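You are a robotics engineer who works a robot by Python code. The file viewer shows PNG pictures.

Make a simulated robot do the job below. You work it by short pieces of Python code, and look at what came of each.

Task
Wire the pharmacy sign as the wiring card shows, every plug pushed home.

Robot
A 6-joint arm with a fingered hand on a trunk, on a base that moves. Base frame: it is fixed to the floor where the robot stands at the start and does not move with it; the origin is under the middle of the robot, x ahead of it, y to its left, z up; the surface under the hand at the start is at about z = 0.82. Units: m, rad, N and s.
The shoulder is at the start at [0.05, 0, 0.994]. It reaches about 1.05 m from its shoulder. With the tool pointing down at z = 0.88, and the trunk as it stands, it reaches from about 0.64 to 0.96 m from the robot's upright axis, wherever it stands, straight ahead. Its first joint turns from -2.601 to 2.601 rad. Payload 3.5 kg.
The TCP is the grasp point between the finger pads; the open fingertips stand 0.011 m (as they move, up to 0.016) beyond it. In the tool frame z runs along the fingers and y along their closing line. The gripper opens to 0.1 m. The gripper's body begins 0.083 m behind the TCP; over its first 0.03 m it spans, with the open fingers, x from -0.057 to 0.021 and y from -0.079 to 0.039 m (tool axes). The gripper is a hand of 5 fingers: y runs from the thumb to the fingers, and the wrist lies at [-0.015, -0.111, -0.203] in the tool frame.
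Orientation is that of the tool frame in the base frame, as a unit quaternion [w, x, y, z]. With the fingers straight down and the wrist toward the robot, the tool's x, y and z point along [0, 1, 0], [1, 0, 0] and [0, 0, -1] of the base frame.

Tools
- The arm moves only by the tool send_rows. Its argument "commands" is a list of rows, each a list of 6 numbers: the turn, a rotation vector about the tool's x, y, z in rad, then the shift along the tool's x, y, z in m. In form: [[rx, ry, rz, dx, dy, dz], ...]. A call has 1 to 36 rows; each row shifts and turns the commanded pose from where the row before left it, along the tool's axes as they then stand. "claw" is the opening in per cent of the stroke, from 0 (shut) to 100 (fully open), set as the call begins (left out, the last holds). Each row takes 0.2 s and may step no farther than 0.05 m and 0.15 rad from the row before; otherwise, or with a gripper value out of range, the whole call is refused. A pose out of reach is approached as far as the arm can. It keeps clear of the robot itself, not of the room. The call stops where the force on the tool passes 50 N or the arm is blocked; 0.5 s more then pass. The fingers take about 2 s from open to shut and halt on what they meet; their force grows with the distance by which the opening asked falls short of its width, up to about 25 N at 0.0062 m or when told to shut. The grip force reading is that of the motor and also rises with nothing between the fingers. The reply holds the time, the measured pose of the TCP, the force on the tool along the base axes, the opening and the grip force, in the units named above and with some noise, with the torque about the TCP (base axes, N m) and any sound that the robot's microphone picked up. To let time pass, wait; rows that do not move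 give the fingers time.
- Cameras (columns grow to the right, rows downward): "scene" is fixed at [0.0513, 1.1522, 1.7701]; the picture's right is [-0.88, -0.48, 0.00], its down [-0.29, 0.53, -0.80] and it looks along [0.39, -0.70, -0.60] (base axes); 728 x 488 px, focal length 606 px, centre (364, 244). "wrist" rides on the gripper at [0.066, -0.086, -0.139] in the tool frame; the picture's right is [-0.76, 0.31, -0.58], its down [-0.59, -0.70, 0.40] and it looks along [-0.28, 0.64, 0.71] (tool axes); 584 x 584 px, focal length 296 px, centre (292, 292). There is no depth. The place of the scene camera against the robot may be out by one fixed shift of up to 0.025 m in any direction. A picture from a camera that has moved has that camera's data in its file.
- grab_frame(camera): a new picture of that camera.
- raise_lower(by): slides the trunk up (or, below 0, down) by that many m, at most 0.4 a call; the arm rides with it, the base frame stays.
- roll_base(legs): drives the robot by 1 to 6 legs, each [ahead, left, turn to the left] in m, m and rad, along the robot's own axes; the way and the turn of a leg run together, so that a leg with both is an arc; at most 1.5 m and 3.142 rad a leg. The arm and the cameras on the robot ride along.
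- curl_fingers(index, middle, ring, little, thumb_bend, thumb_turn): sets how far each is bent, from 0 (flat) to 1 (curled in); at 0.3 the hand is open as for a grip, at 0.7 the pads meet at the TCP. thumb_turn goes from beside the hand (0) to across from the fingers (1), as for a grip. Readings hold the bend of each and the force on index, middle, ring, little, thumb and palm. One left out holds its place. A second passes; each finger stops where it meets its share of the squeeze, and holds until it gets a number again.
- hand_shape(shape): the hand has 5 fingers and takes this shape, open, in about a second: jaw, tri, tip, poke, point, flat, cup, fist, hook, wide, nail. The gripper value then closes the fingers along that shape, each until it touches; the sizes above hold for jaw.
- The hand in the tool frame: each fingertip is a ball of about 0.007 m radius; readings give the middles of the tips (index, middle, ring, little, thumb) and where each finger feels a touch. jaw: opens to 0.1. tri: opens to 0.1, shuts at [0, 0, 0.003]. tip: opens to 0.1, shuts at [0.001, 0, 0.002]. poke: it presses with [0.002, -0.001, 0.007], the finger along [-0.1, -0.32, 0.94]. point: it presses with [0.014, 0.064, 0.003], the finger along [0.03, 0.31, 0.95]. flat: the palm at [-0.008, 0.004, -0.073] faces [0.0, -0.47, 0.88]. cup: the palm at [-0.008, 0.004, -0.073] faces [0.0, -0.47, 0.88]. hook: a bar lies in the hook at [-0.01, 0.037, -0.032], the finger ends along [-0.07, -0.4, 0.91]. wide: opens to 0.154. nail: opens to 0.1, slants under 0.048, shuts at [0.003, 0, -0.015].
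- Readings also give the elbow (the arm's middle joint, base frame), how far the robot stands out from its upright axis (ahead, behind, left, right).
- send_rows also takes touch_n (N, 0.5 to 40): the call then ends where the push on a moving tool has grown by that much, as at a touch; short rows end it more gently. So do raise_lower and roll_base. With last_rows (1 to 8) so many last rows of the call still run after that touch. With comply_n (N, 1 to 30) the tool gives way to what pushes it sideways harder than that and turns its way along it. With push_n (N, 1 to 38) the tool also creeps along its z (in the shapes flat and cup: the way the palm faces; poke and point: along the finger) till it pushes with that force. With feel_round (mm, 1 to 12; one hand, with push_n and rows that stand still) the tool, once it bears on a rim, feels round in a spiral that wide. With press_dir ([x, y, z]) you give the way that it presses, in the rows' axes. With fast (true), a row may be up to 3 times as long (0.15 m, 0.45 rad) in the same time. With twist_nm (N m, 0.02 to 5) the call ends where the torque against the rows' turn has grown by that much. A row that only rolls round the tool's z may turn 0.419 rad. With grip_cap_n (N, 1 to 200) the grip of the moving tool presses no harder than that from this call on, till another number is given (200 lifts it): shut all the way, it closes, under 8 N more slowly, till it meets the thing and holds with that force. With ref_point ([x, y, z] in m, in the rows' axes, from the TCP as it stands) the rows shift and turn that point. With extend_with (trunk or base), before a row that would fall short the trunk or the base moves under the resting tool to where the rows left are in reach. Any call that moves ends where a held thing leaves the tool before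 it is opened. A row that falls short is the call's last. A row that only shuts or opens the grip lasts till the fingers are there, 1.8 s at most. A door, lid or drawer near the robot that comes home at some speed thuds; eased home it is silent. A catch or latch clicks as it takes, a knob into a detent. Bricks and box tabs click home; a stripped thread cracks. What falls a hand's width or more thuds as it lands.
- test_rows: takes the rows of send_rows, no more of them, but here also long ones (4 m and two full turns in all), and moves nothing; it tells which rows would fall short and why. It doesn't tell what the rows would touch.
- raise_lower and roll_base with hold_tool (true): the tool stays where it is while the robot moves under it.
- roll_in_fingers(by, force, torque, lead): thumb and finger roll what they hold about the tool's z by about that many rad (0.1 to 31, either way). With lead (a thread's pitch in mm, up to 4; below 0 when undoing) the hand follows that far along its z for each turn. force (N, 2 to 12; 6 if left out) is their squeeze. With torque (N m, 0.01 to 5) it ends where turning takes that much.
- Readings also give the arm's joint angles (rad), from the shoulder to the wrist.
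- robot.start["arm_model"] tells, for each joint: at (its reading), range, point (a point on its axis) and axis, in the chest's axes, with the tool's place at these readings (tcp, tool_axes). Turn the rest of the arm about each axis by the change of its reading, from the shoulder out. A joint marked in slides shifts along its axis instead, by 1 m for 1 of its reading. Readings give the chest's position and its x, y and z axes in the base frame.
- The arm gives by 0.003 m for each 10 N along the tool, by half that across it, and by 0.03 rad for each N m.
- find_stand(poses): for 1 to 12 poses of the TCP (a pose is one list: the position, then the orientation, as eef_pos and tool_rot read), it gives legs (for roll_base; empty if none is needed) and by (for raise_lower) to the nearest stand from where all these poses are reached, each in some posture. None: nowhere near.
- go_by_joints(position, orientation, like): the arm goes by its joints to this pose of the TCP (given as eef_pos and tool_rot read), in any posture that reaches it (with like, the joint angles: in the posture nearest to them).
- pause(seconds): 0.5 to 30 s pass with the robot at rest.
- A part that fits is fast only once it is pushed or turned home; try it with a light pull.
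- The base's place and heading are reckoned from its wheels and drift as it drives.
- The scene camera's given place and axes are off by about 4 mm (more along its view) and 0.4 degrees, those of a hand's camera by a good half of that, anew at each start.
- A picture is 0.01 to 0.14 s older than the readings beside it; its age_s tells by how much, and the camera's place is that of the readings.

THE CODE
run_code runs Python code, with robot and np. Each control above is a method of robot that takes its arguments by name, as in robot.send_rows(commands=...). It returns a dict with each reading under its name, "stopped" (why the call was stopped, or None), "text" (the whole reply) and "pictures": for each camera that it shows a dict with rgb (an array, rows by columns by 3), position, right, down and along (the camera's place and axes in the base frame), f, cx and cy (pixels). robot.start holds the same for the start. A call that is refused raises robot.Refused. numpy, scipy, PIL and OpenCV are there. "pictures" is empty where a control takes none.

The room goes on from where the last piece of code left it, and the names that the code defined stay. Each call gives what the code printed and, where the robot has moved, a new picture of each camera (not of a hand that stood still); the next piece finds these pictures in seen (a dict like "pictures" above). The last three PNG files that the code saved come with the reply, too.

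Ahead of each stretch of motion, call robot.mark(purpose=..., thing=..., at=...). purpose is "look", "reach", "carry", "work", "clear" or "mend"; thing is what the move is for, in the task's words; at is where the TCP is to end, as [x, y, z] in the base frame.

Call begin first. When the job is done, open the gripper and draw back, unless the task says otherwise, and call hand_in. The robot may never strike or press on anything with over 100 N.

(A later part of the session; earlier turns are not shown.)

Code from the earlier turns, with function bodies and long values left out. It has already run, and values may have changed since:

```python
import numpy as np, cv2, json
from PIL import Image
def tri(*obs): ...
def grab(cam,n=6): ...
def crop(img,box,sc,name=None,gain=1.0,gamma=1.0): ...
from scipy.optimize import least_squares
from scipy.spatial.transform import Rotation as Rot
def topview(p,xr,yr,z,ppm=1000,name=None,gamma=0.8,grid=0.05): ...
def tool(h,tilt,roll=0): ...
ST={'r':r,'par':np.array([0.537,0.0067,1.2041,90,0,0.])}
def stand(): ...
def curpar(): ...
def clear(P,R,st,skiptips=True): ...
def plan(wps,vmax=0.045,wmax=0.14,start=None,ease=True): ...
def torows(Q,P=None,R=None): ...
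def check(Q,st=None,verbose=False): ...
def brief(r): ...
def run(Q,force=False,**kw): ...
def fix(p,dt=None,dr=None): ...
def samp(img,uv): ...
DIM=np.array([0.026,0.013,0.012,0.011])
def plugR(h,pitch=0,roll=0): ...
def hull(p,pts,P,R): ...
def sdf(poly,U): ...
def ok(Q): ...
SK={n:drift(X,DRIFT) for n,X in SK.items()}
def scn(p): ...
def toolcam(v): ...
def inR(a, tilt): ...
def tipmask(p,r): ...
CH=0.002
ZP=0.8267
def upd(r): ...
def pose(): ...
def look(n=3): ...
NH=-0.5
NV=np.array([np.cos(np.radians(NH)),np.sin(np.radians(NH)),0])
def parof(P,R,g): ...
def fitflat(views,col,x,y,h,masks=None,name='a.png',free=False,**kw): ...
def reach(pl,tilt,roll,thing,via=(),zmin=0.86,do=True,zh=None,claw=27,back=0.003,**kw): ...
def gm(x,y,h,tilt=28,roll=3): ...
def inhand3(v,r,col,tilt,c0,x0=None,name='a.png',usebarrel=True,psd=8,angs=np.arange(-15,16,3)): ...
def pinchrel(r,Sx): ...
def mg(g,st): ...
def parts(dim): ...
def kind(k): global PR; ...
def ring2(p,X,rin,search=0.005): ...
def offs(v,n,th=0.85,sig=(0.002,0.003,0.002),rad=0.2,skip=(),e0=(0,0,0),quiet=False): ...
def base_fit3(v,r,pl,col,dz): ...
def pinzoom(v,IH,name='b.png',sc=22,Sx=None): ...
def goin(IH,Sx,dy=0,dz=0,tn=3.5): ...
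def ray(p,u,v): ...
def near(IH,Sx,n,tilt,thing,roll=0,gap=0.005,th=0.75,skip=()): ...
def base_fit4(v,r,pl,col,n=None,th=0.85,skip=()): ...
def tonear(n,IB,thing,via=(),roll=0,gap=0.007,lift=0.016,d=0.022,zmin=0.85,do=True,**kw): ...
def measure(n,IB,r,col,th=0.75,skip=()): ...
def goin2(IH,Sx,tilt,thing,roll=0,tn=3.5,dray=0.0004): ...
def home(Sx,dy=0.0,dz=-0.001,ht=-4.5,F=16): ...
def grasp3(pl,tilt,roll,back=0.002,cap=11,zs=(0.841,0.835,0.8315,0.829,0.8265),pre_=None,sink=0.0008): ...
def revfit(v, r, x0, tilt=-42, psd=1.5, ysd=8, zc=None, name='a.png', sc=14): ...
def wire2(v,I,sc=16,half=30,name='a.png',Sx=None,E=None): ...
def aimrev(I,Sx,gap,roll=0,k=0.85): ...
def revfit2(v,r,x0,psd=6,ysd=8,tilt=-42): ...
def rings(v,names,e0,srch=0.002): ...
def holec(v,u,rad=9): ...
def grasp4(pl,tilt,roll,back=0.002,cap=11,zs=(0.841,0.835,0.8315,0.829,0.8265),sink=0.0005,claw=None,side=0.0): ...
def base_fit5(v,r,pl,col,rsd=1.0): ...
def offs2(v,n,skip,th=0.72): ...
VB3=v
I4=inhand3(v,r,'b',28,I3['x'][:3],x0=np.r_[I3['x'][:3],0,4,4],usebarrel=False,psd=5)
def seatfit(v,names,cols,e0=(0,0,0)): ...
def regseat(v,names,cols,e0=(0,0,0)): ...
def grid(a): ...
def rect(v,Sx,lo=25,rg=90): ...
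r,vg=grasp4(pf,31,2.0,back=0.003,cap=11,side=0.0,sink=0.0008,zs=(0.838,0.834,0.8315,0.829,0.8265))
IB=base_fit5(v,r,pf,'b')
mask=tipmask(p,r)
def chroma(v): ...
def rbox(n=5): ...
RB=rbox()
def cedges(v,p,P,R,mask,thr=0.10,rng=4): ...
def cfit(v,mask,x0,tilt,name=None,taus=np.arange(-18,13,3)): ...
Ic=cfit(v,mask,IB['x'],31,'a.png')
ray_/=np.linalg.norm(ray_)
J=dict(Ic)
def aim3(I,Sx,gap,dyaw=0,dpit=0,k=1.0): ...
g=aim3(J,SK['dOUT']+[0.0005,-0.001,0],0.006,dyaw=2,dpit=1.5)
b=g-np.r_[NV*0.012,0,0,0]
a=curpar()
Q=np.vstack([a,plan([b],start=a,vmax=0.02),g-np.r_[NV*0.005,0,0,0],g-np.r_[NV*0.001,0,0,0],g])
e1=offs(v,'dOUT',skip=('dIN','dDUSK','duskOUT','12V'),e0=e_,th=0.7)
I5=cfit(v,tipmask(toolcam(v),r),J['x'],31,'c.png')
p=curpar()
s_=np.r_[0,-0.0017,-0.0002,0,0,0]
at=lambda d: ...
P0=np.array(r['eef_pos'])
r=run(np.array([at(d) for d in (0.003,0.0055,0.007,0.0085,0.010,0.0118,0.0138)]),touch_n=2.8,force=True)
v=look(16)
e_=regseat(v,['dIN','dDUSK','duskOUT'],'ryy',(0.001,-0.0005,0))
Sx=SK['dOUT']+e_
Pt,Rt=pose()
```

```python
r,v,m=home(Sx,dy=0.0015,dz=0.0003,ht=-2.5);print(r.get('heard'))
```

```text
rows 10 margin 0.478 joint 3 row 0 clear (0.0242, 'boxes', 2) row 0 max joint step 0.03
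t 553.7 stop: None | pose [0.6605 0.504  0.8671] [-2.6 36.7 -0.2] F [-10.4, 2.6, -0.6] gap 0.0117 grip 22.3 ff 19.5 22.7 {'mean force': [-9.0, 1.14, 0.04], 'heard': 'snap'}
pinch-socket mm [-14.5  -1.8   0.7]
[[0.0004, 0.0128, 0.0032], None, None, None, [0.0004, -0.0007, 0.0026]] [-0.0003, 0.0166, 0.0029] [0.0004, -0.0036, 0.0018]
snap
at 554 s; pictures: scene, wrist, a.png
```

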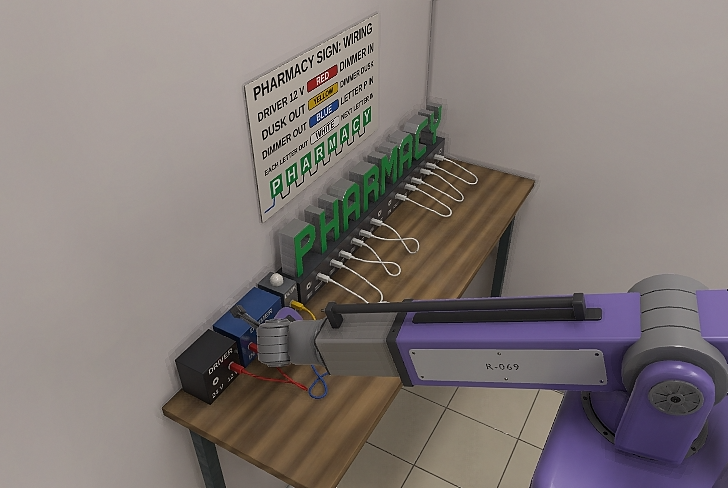

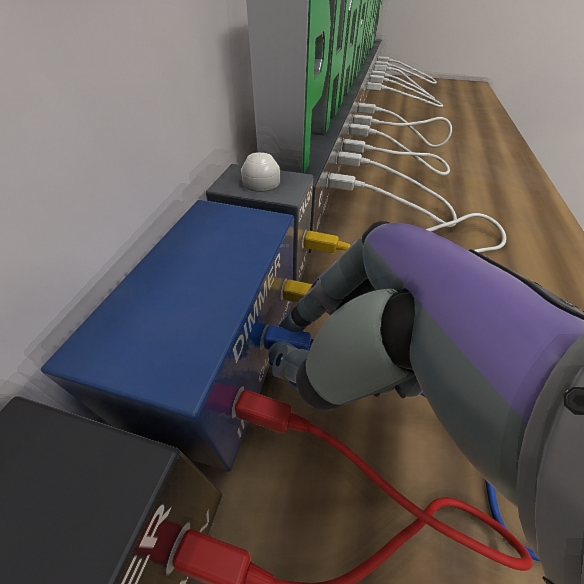

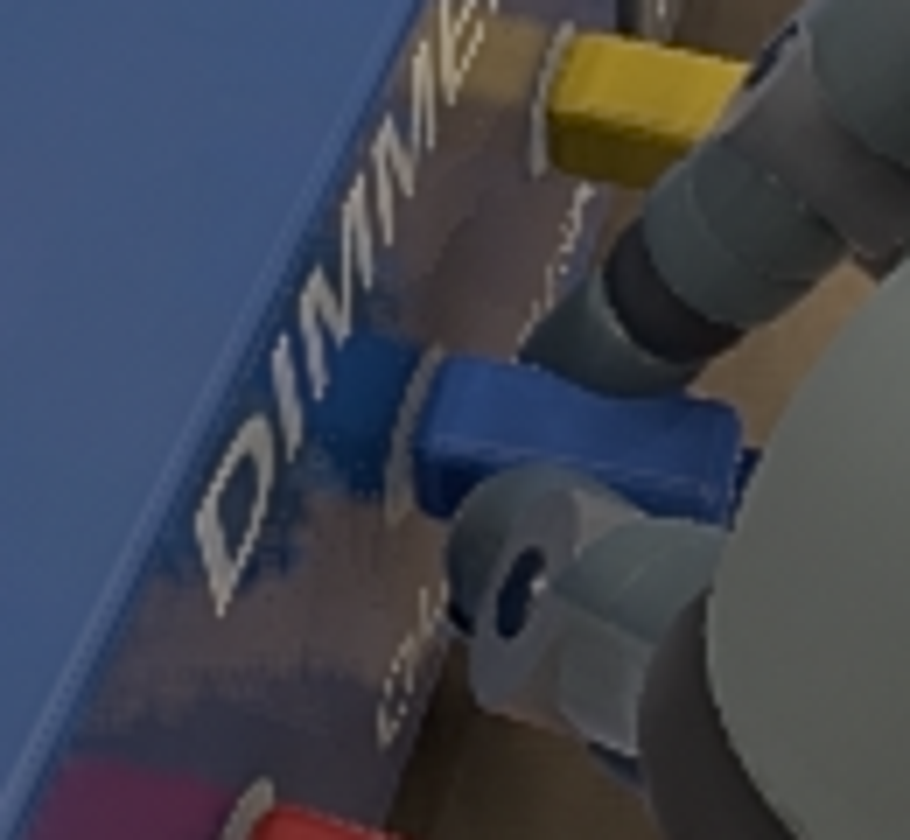

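```python
p=curpar();a=p+np.r_[-0.003,-0.004,0.010,0,0,0];b=p+np.r_[-0.012,-0.005,0.028,0,-2,0]
robot.mark(purpose="clear",thing="blue plug in DIMMER OUT",at=[float(k) for k in b[:3]])
rows=torows(np.array([p,a,b]));rows[0]=[0.0]*6
r=upd(robot.send_rows(commands=rows,claw=26));ST['par']=b;brief(r)
pl=np.array([0.6115,0.3385,33.]);print(gm(*pl,32,2))
r=reach(pl,32,2,"last white lead's first plug (R–M link)",via=[[0.62,0.42,0.902,14,33,1],[0.608,0.36,0.888,29,32,2]],back=0.003,zmin=0.864)
v=look(10);pf=fitflat([fix(v)],'w',*pl);s=scn(grab('scene',16));topview(s,(0.36,0.70),(0.1,0.66),ZP,2100,'b.png')
```

```text
t 557.1 stop: None | pose [0.652  0.5005 0.8962] [-2.6 34.8 -0.2] F [0.2, -0.3, -1.2] gap 0.024 grip 0.0 ff 0.0 0.1 {}
 0.28  0.25/3 c0.013
rows 8 margin 0.087 joint 3 row 3 clear (0.0327, 'table', 6) row 7 max joint step 0.35
rows 8 margin 0.087 joint 3 row 3 clear (0.0327, 'table', 6) row 7 max joint step 0.35
t 559.8 stop: None | pose [0.6075 0.3348 0.8497] [32.9 32.1  2.1] F [0.3, 0.2, -0.3] gap 0.0246 grip 0.1 ff 0.1 0.0 {}
flat [0.6126 0.3398 0.8267] [32.7 -0.  -0. ]
at 560 s; pictures: scene, wrist, a.png, b.png
```

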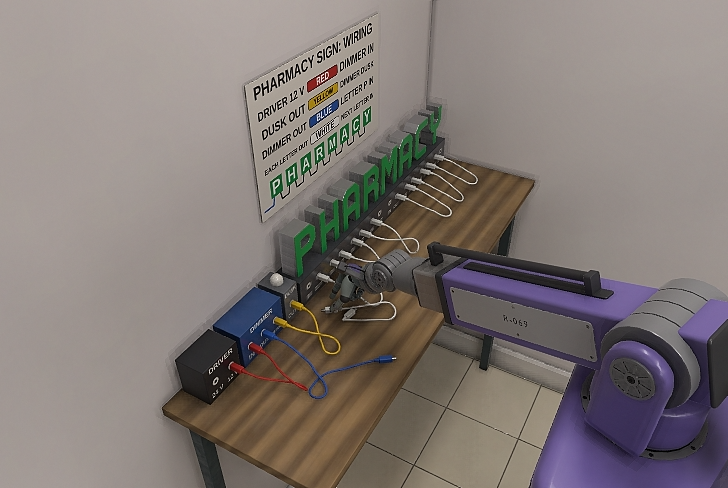

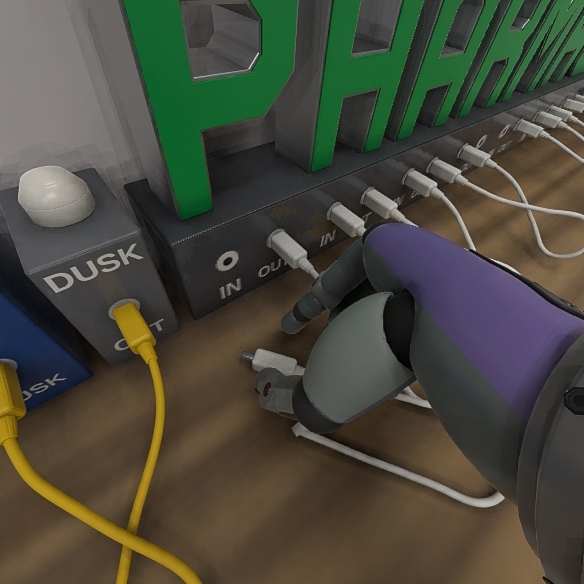

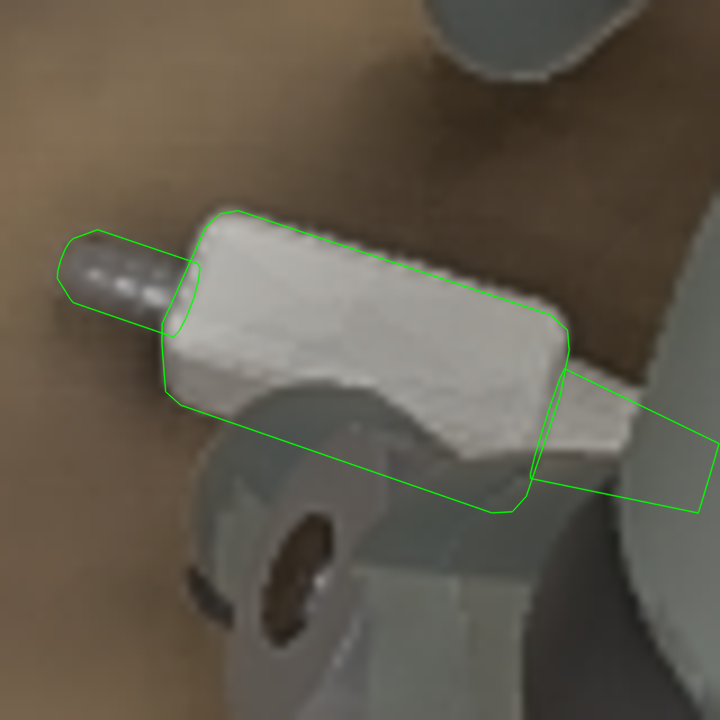

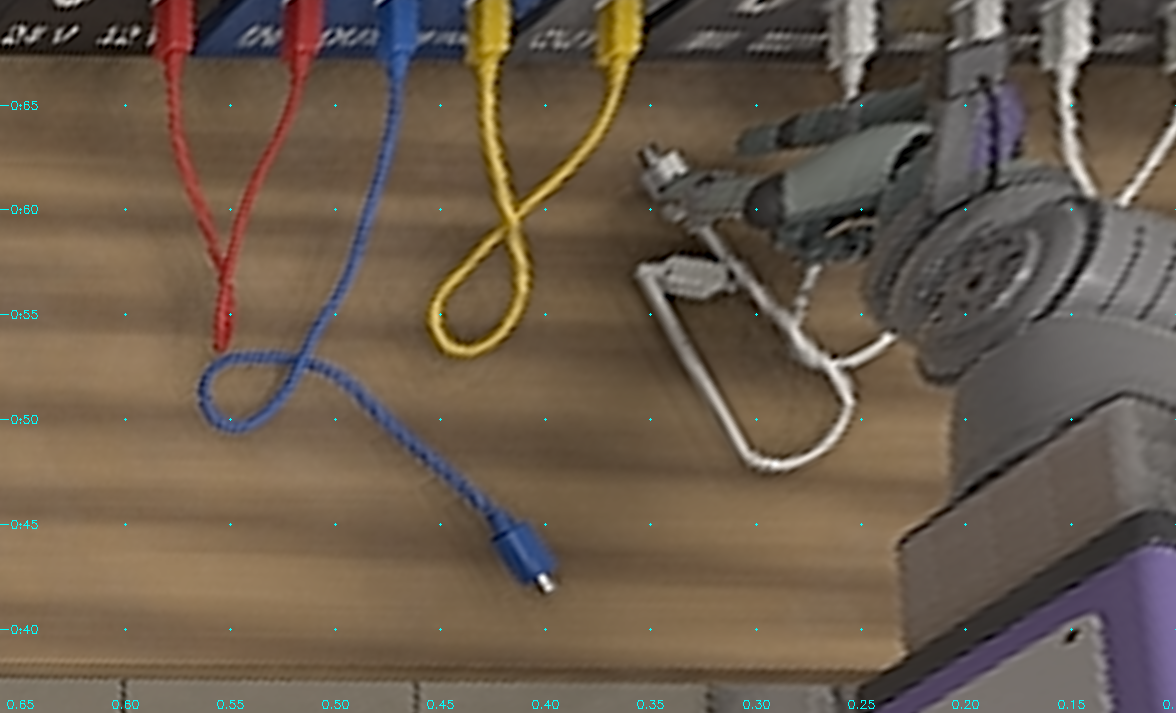

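```python
r,vg=grasp4(pf,32,2.0,back=0.003,cap=11,side=0.0,sink=0.0008);v=look(16);IB=base_fit5(v,r,pf,'w');_=pinzoom(v,IB);VT=v;print(offs(v,'Pin',skip=('Pout','Hin','duskOUT','dDUSK','dOUT','Hout','Ain')))
```

```text
rows 5 margin 0.264 joint 3 row 0 clear (0.0092, 'table', 6) row 4 max joint step 0.01
t 561.8 stop: stopped in row 5: the force on the tool changed by as much as was asked; the commanded pose now lies on the row's line, as far along as the tool got | pose [0.607  0.339  0.8314] [32.9 32.1  2.1] F [0.2, 0.4, 0.1] gap 0.0244 grip 0.1 ff 0.1 0.0 {}
tips [0.8272 0.8299]
t 563.9 stop: None | pose [0.6058 0.3393 0.832 ] [33.4 32.1  1.9] F [0.1, 0.6, 2.4] gap 0.0106 grip 5.9 ff 4.1 5.6 {}
[[0.0001, 0.0104, 0.0029], None, None, None, [0.0004, -0.0035, 0.0054]] [0.0013, 0.0148, 0.0031] [0.0014, -0.0079, 0.0017]
on table: c [0.6 3.5 5.9] tip [20.3  2.2 18.3] ypr [ 3.2 -0.1 -2. ] pinch in plug [-1.2 -0.   3.4] dz -0.9
Pin offset mm [ 0.3 -0.1  0.4] sd [1.4 0.7 1.3] {'Pin': 0.95} rms 0.12
[ 0.0003 -0.0001  0.0004]
at 564 s; pictures: scene, wrist, a.png, b.png
```

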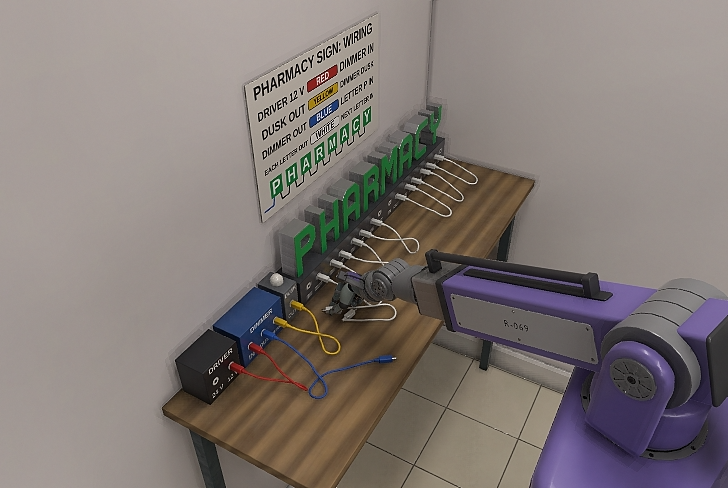

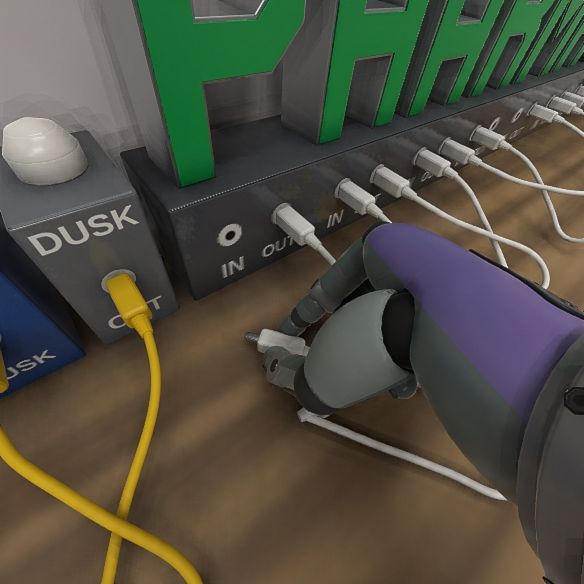

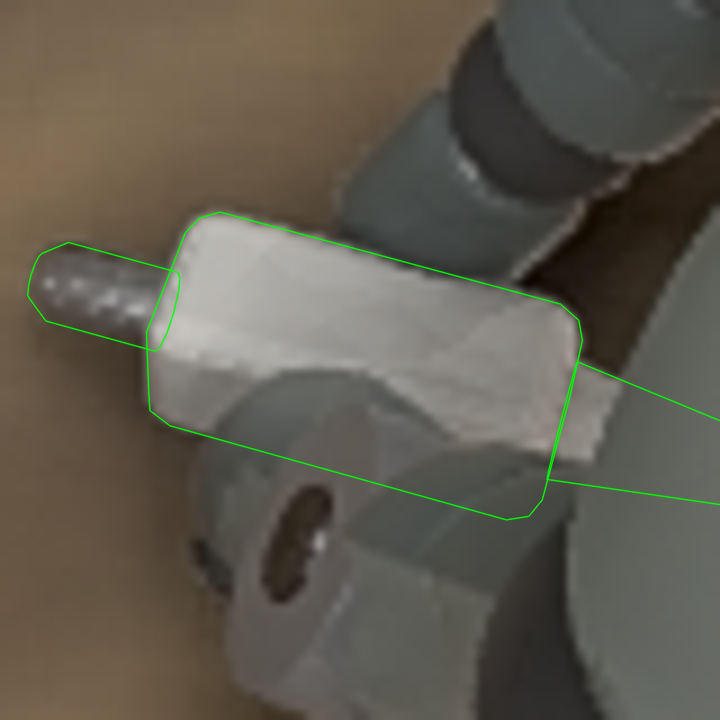

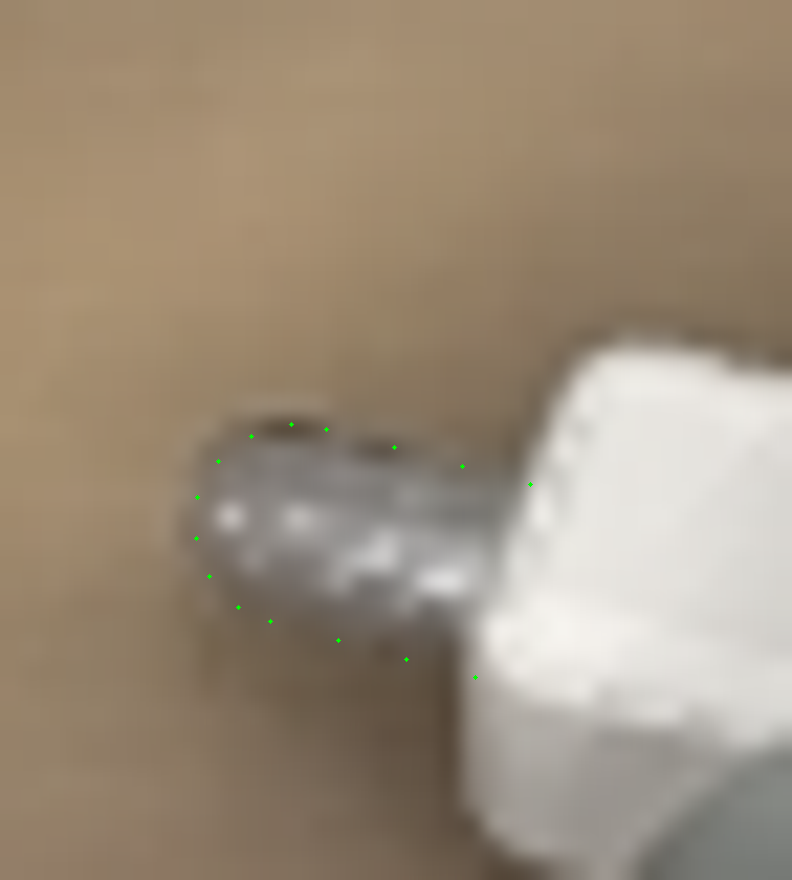

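```python
p=curpar();a=p.copy();a[2]+=0.014
W=[[0.588,0.315,0.888,24,32,1.5],[0.545,0.21,0.92,5,32,0.5],[0.53,0.04,0.922,-12,32,0],[0.535,-0.135,0.912,-24,32,0]]
Q=np.vstack([a,plan(W,start=a,vmax=0.03)])
if check(Q[1:]) and ok(Q):
    robot.mark(purpose="carry",thing="white lead toward M IN",at=W[-1][:3]);r=run(Q,force=True);print(r['touch'],r['fingertips'][0],r['fingertips'][4])
v=look(10);s=scn(grab('scene',12));topview(s,(0.36,0.70),(-0.2,0.40),ZP,2000,'b.png');crop(v['rgb'],(205,275,335,395),7,name='a.png',gamma=0.8)
```

```text
rows 19 margin 0.059 joint 3 row 4 clear (0.0411, 'table', 6) row 0 max joint step 0.17
rows 20 margin 0.059 joint 3 row 5 clear (0.0255, 'table', 6) row 0 max joint step 0.17
t 569.0 stop: None | pose [ 0.5349 -0.1319  0.9129] [-24.   32.1  -0.2] F [0.2, 0.1, 0.1] gap 0.009 grip 4.9 ff 5.0 5.1 {}
[[0.0013, 0.0097, 0.004], None, None, None, [0.0013, -0.0014, 0.0027]] [0.0013, 0.0148, 0.0031] [0.0014, -0.0079, 0.0017]
at 569 s; pictures: scene, wrist, b.png, a.png
```

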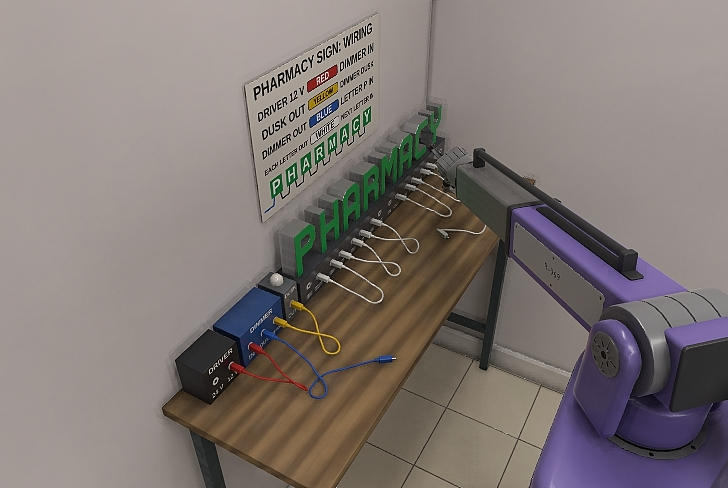

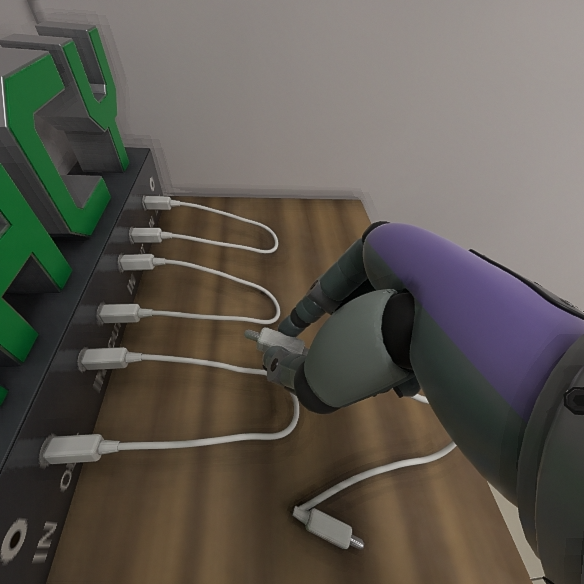

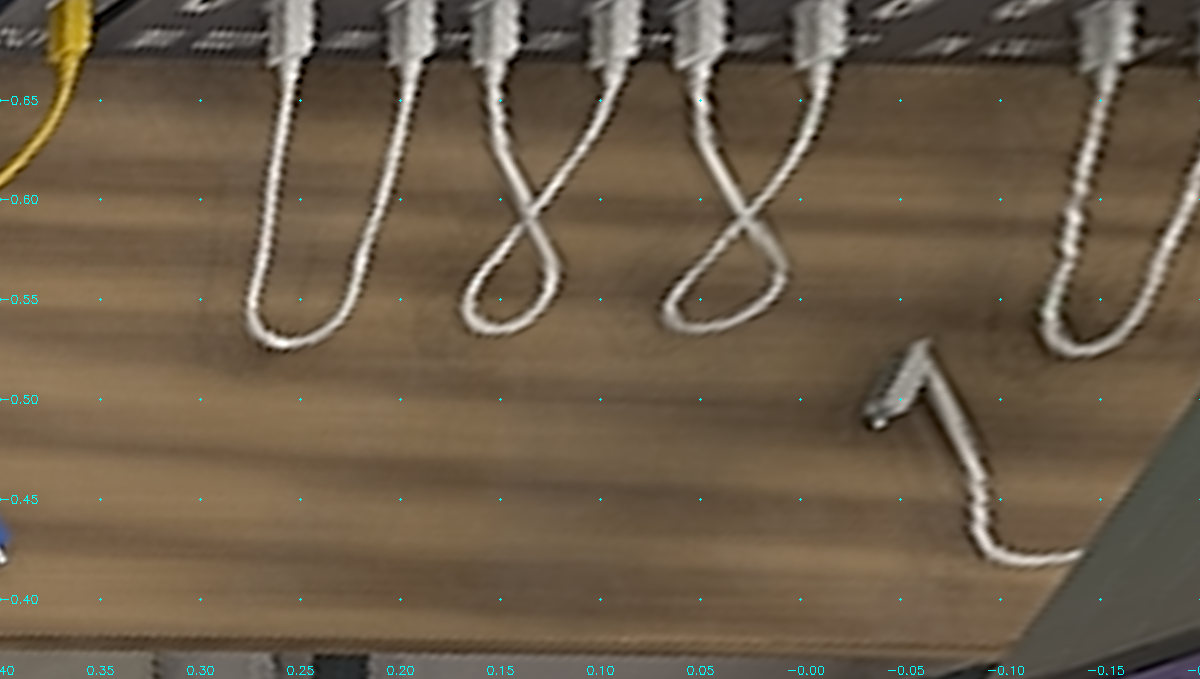

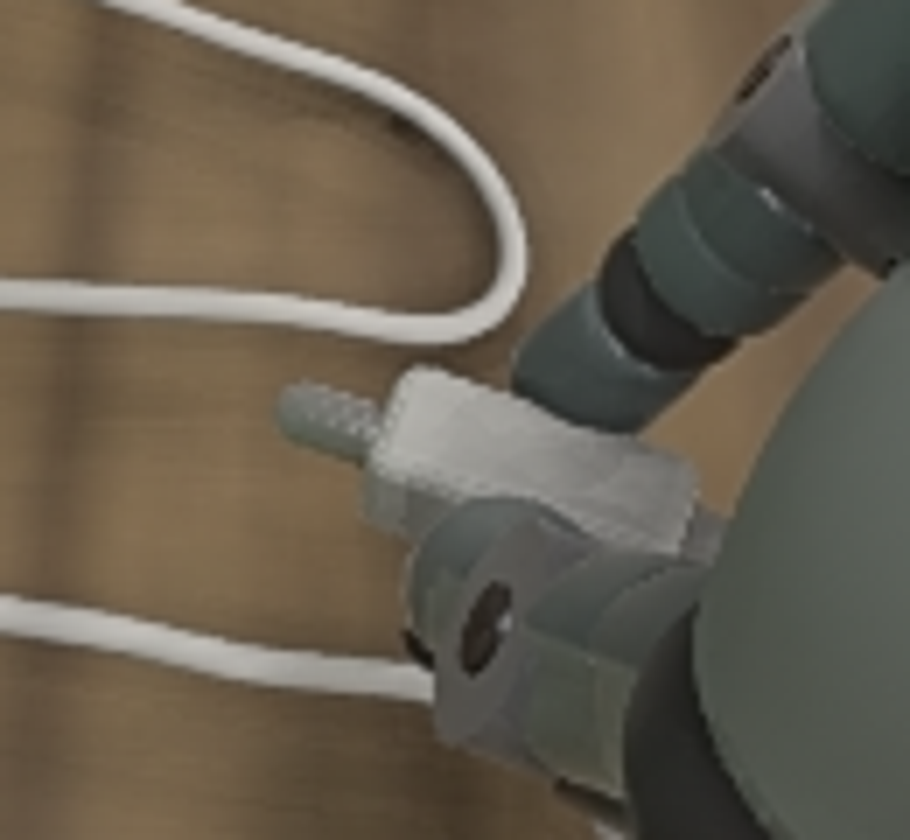

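```python
W=[[0.533,-0.06,0.915,-20,32,0],[0.54,0.005,0.912,-14,32,0]]
Q=plan(W,vmax=0.025)
if check(Q) and ok(Q):
    robot.mark(purpose="carry",thing="white lead toward R OUT",at=W[-1][:3]);r=run(Q,force=True);print(r['touch'],r['fingertips'][0],r['fingertips'][4])
v=look(10);s=scn(grab('scene',12));topview(s,(0.36,0.70),(-0.2,0.16),ZP,2600,'b.png');topview(fix(v),(0.36,0.70),(-0.2,0.16),ZP,2600,'a.png')
```

```text
rows 7 margin 0.543 joint 3 row 0 clear (0.0929, 'table', 6) row 6 max joint step 0.02
rows 7 margin 0.543 joint 3 row 0 clear (0.0929, 'table', 6) row 6 max joint step 0.02
t 571.1 stop: None | pose [0.5392 0.0034 0.9115] [-14.1  32.2  -0.1] F [0.1, 1.0, -0.4] gap 0.009 grip 5.4 ff 5.0 4.9 {}
[[0.0007, 0.0104, 0.0028], None, None, None, [0.0013, -0.0011, 0.0036]] [0.0013, 0.0148, 0.0031] [0.0014, -0.0079, 0.0017]
at 571 s; pictures: scene, wrist, b.png, a.png
```

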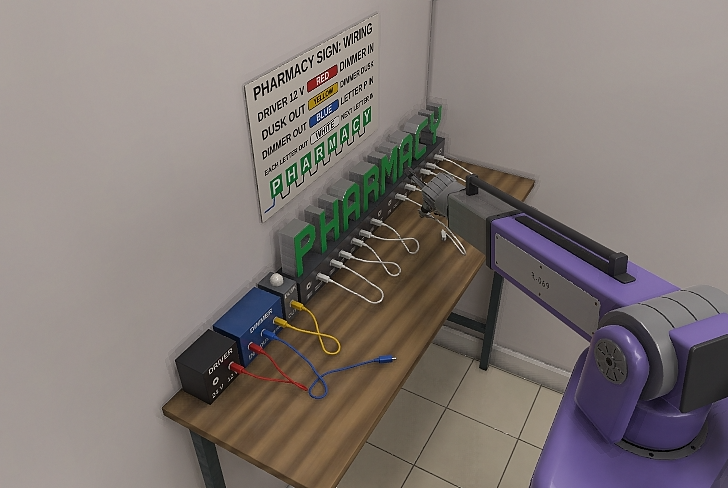

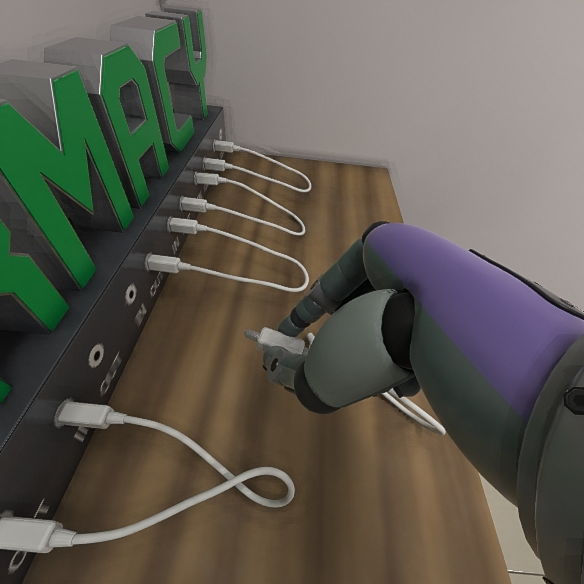

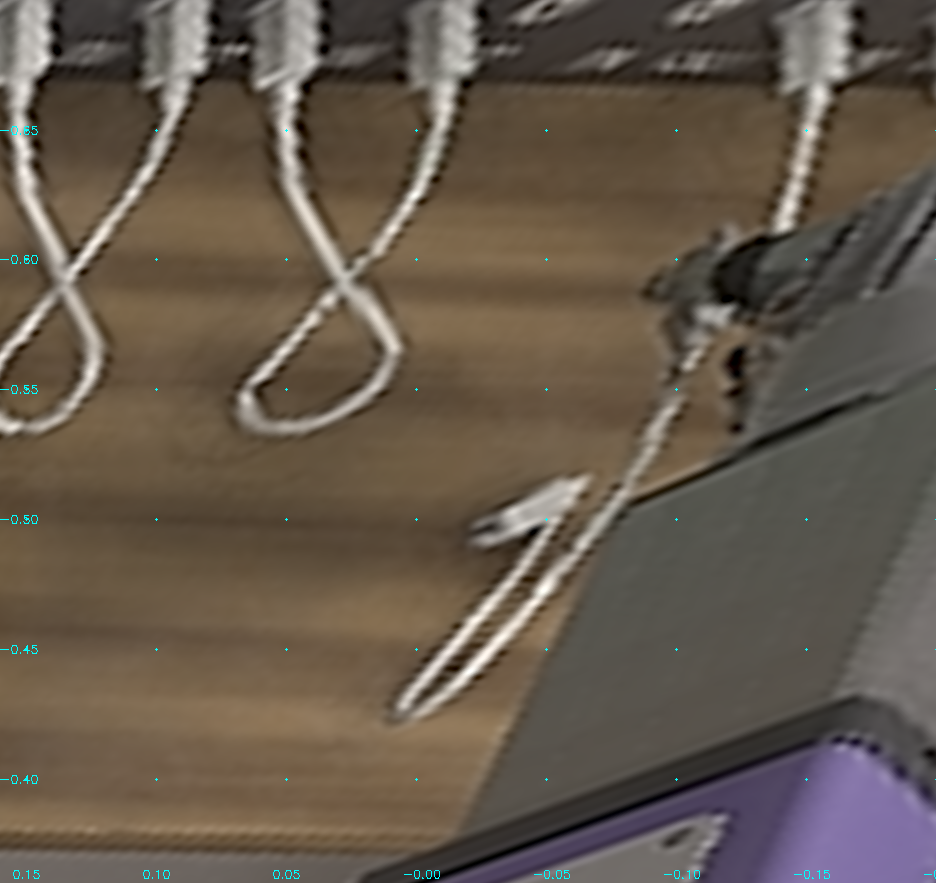

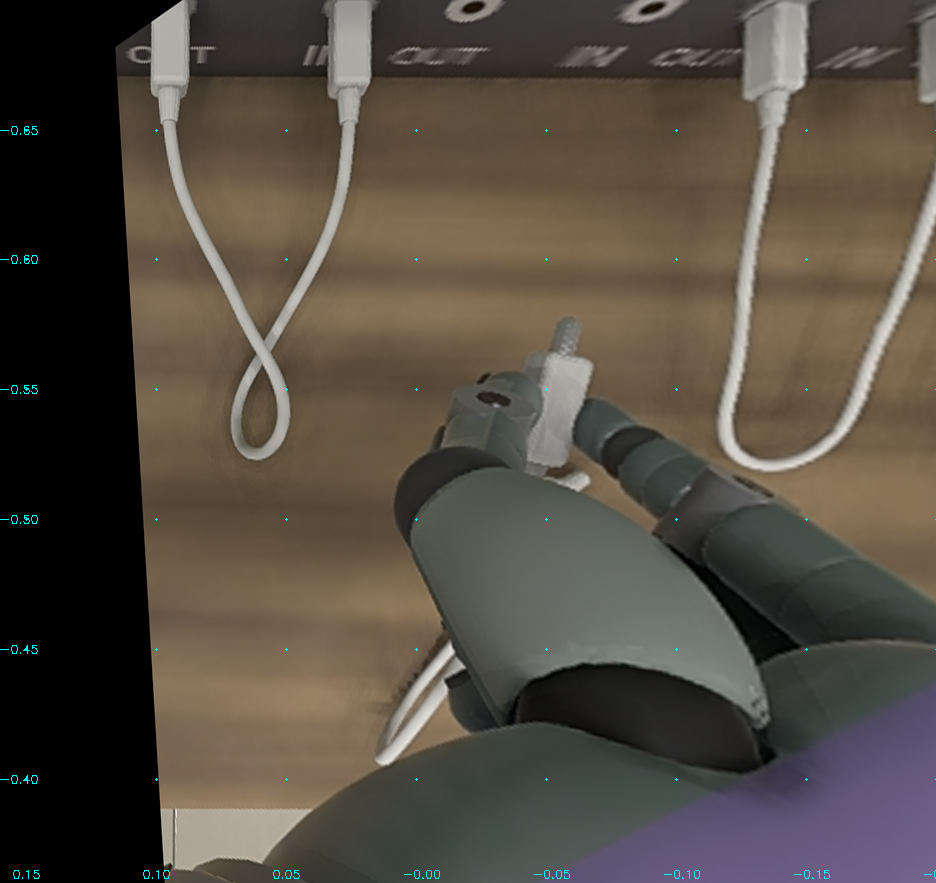

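```python
W=[[0.545,-0.015,1.0,-10,34,0],[0.565,-0.025,1.10,-5,36,0],[0.625,-0.018,1.135,-1,36,0],[0.678,-0.012,1.13,0,36,0]]
Q=plan(W,vmax=0.026)
if check(Q) and ok(Q):
    robot.mark(purpose="mend",thing="white lead, lifted to undo the fold at its free plug",at=W[-1][:3]);r=run(Q,force=True);print(r['touch'],r['fingertips'][0],r['fingertips'][4])
v=look(10);s=scn(grab('scene',12));crop(s['rgb'],(345,110,485,270),6,name='b.png');crop(v['rgb'],(205,275,335,395),7,name='a.png',gamma=0.8)
```

```text
rows 14 margin 0.517 joint 3 row 13 clear (0.0629, 'back', 1) row 13 max joint step 0.07
rows 14 margin 0.517 joint 3 row 13 clear (0.0629, 'back', 1) row 13 max joint step 0.07
t 574.3 stop: None | pose [ 0.6785 -0.0103  1.1279] [-0.2 35.6  0.1] F [-0.2, 0.8, -0.5] gap 0.0082 grip 5.1 ff 5.6 5.5 {}
[[0.0008, 0.0104, 0.0032], None, None, None, [0.0007, -0.0018, 0.0036]] [0.0009, 0.0137, 0.003] [0.0007, -0.0076, 0.0023]
at 576 s; pictures: scene, wrist, b.png, a.png
```

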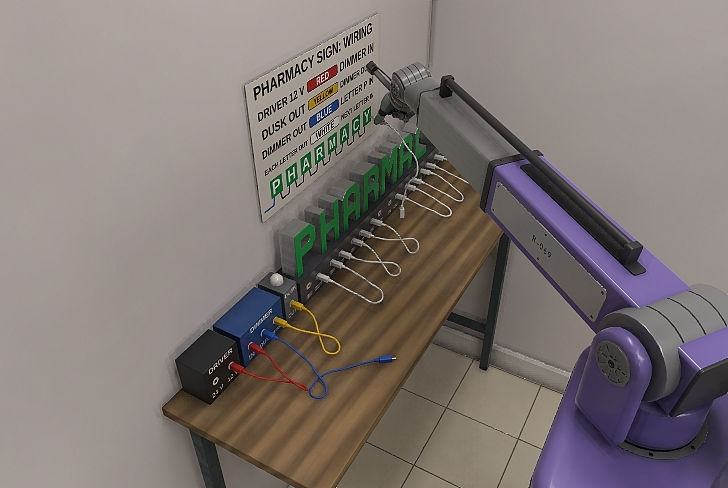

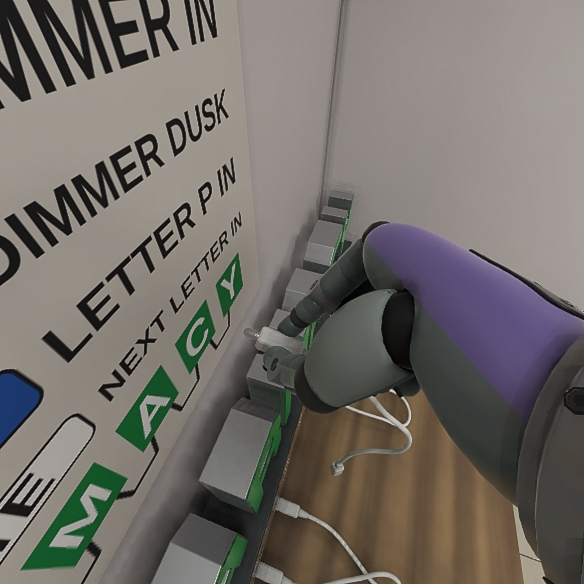

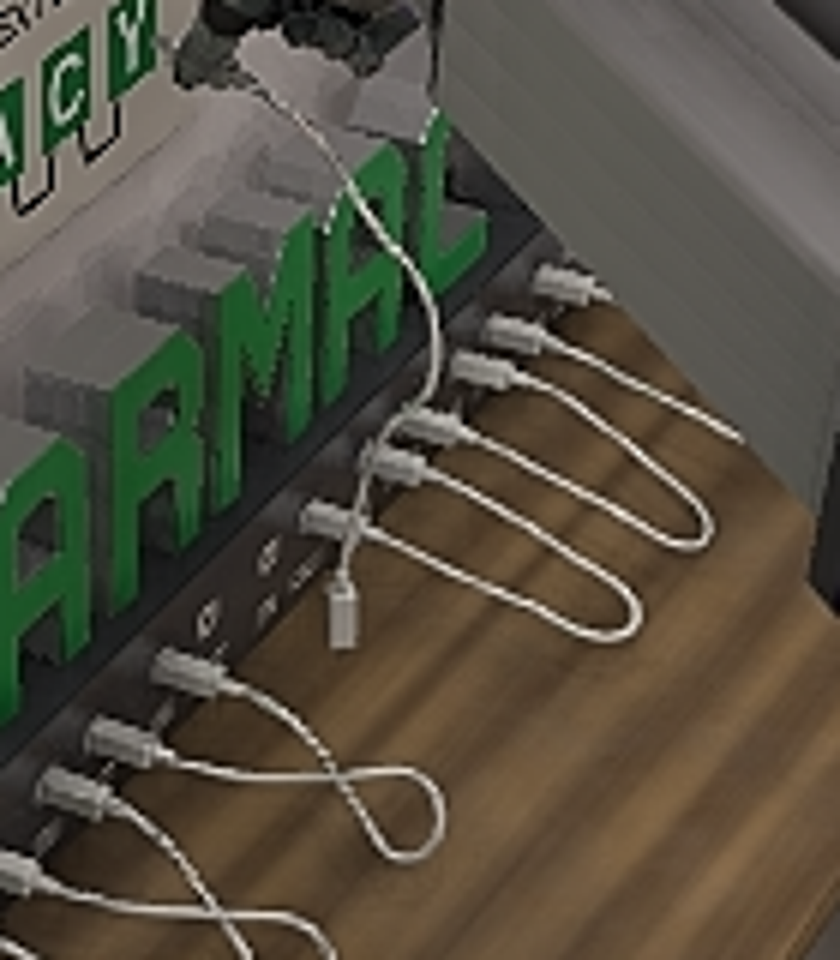

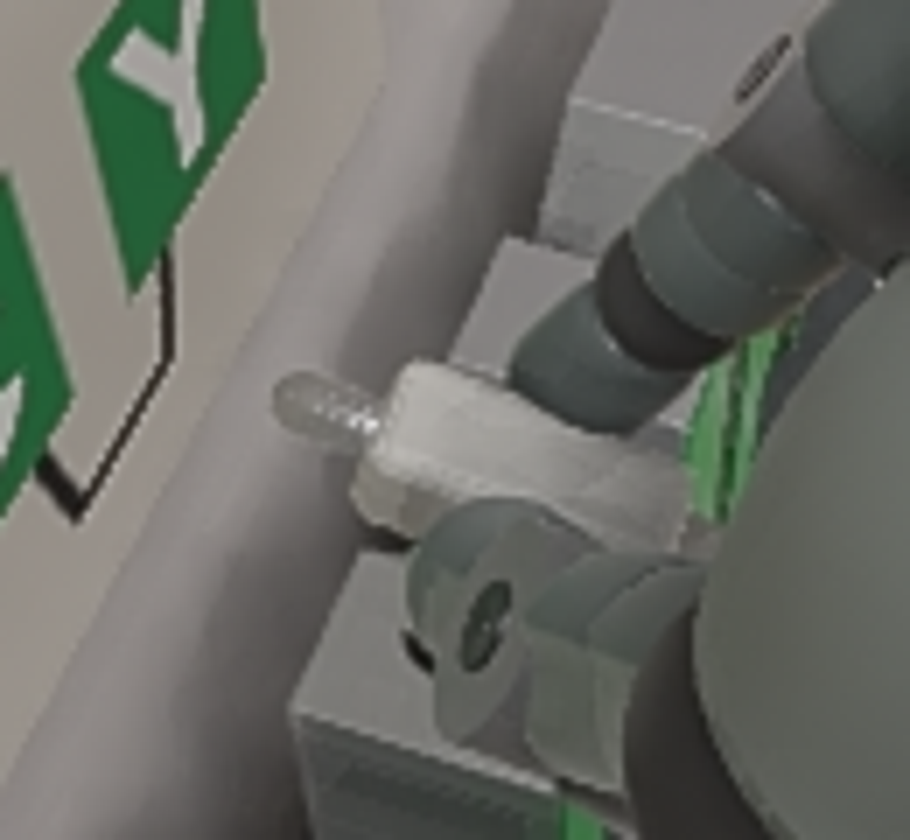

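```python
v=look(16);s=scn(grab('scene',8));print(tri((fix(v),337,468),(s,402.2,212.5)),pose()[0]);crop(v['rgb'],(310,420,390,490),9,name='c.png')
I1=inhand3(v,r,'w',32,IB['x'][:3],x0=IB['x']+[0,0,0,-2,9,0],usebarrel=False,psd=14,name='a.png');_=pinzoom(v,I1)
```

```text
(array([ 0.6145, -0.018 ,  0.8763]), [0.0012, 0.0012]) [ 0.6798 -0.0103  1.1297]
in hand c [14.9  1.6  6.1] ypr [ 3.1  8.8 -4.8] contacts [[-14.5, -7.8, -3.5], [-13.8, 4.4, -3.0]] tip [36.3  0.4 15.2]
scan {-15: np.float64(5.1), -12: np.float64(3.8), -9: np.float64(1.7), -6: np.float64(0.0), -3: np.float64(0.0), 0: np.float64(0.5), 3: np.float64(1.1), 6: np.float64(2.0), 9: np.float64(2.9), 12: np.float64(3.9), 15: np.float64(5.0)}
  final c [14.9  1.6  6.1] ypr [ 1.4  6.7 -4.6] pitch sd 5.2 tip [35.9  1.  16.1]
at 576 s; pictures: c.png, a.png, b.png
```

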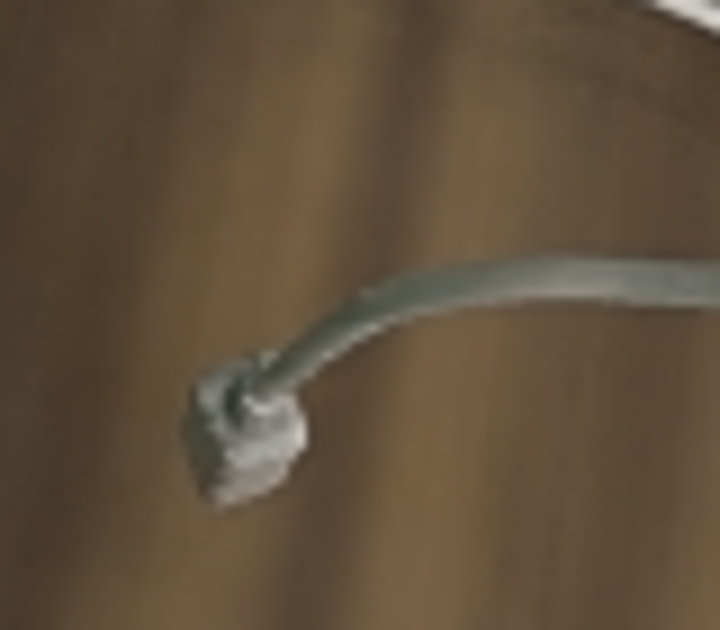

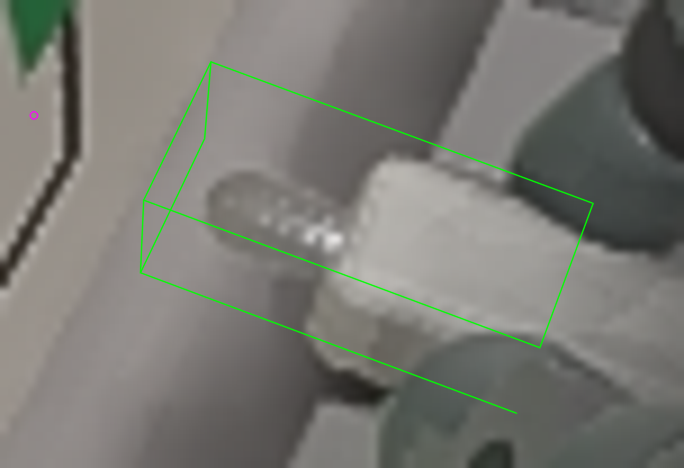

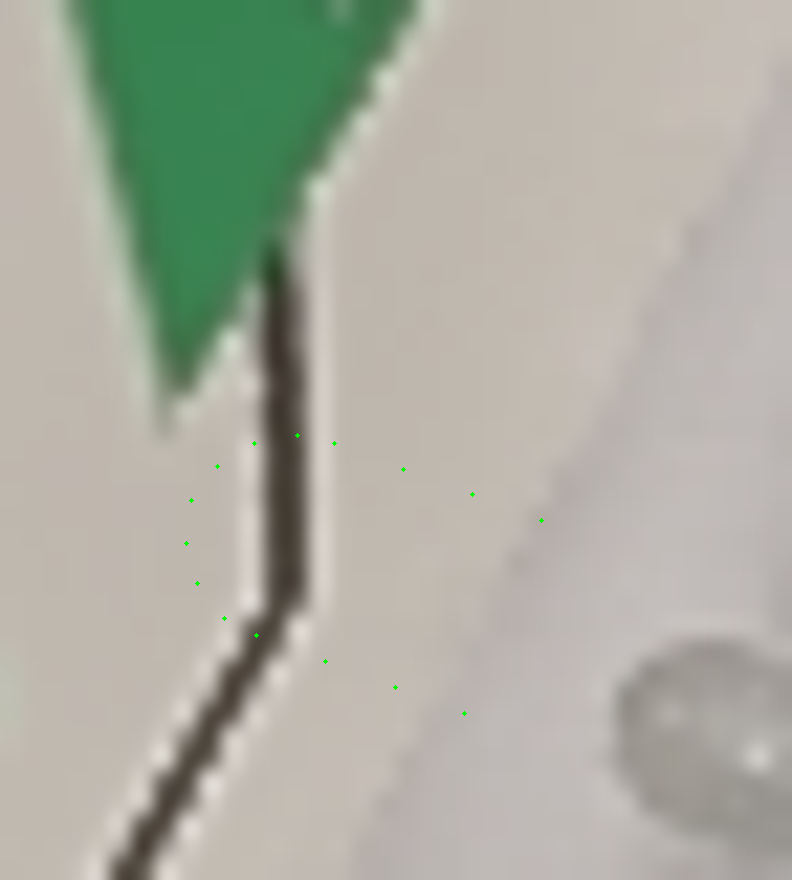

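```python
J=dict(IB);J['x']=IB['x'].copy();J['x'][3]=0;J['x'][4]=4.0;J['tip']=np.array([0.023,0.0033,0.0147]);J['tilt']=32
g=aim3(J,SK['Min']+[0.0005,-0.0007,0],0.009);print(g);b=g-np.r_[NV*0.014,0,0,0]
W=[[0.677,-0.008,1.094,0,36,0],[0.64,-0.011,1.078,1,36,0],[0.603,-0.015,1.05,2,35,0],[0.555,-0.024,1.0,3,33,0],[0.545,-0.05,0.945,0,31,0],[0.588,-0.058,0.893,0,29,0],b]
Q=np.vstack([plan(W,vmax=0.022),g-np.r_[NV*0.005,0,0,0],g-np.r_[NV*0.001,0,0,0],g])
gg=g+np.r_[NV*0.021,0,0,0];print('seated clearance',clear(gg[:3],tool(*gg[3:]),stand()))
if check(Q) and ok(Q):
    robot.mark(purpose="carry",thing="white plug to M IN",at=[float(k) for k in g[:3]]);r=run(Q);print(r['touch'],r['fingertips'][0],r['fingertips'][4])
v=look(20);S2=SK['Min']+offs2(v,'Min',('Mout','Rin','A2in'))
IH=inhand3(v,r,'w',32,IB['x'][:3]+[0.0007,0,0.0003],x0=IB['x']+[0.0007,0,0.0003,-3,8,0],usebarrel=False,psd=12);Pt,Rt=pose();print('tip-socket mm',np.round((Pt+Rt@IH['tip']-S2)*1000,1),'cam-eef',np.round((Pt-r['eef_pos'])*1000,1));_=pinzoom(v,IH,Sx=S2)
```

```text
[ 0.6355 -0.0585  0.8663 -0.5    28.      0.    ]
seated clearance (0.0115, 'base', 2)
rows 21 margin 0.363 joint 3 row 20 clear (0.0325, 'base', 2) row 20 max joint step 0.04
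rows 21 margin 0.363 joint 3 row 20 clear (0.0325, 'base', 2) row 20 max joint step 0.04
t 580.0 stop: None | pose [ 0.6347 -0.0586  0.8659] [-0.3 28.3  0.2] F [-0.2, -0.5, 1.3] gap 0.0079 grip 4.8 ff 5.6 5.4 {}
[[0.0013, 0.0095, 0.0028], None, None, None, [0.0009, -0.0029, 0.0032]] [0.0009, 0.0137, 0.003] [0.0007, -0.0076, 0.0023]
Min offset mm [2.5 1.3 0.2] sd [0.2 0.3 0.6] {'Rout': 0.94, 'Min': 0.94} rms 0.52
in hand c [1.  3.4 6.3] ypr [ 1.3  7.3 -3.4] contacts [[-1.4, -6.3, 2.9], [-1.3, 6.2, 3.1]] tip [22.2  2.9 16. ]
scan {-15: np.float64(20.7), -12: np.float64(15.0), -9: np.float64(10.3), -6: np.float64(4.6), -3: np.float64(0.4), 0: np.float64(0.0), 3: np.float64(1.9), 6: np.float64(4.9), 9: np.float64(10.4), 12: np.float64(19.3), 15: np.float64(31.7)}
  final c [1.1 3.4 6.3] ypr [ 1.   6.6 -3.8] pitch sd 2.7 tip [22.1  3.  16.3]
tip-socket mm [-9.9 -0.6 -2.7] cam-eef [ 1.8  1.1 -0.3]
at 580 s; pictures: scene, wrist, a.png, b.png
```

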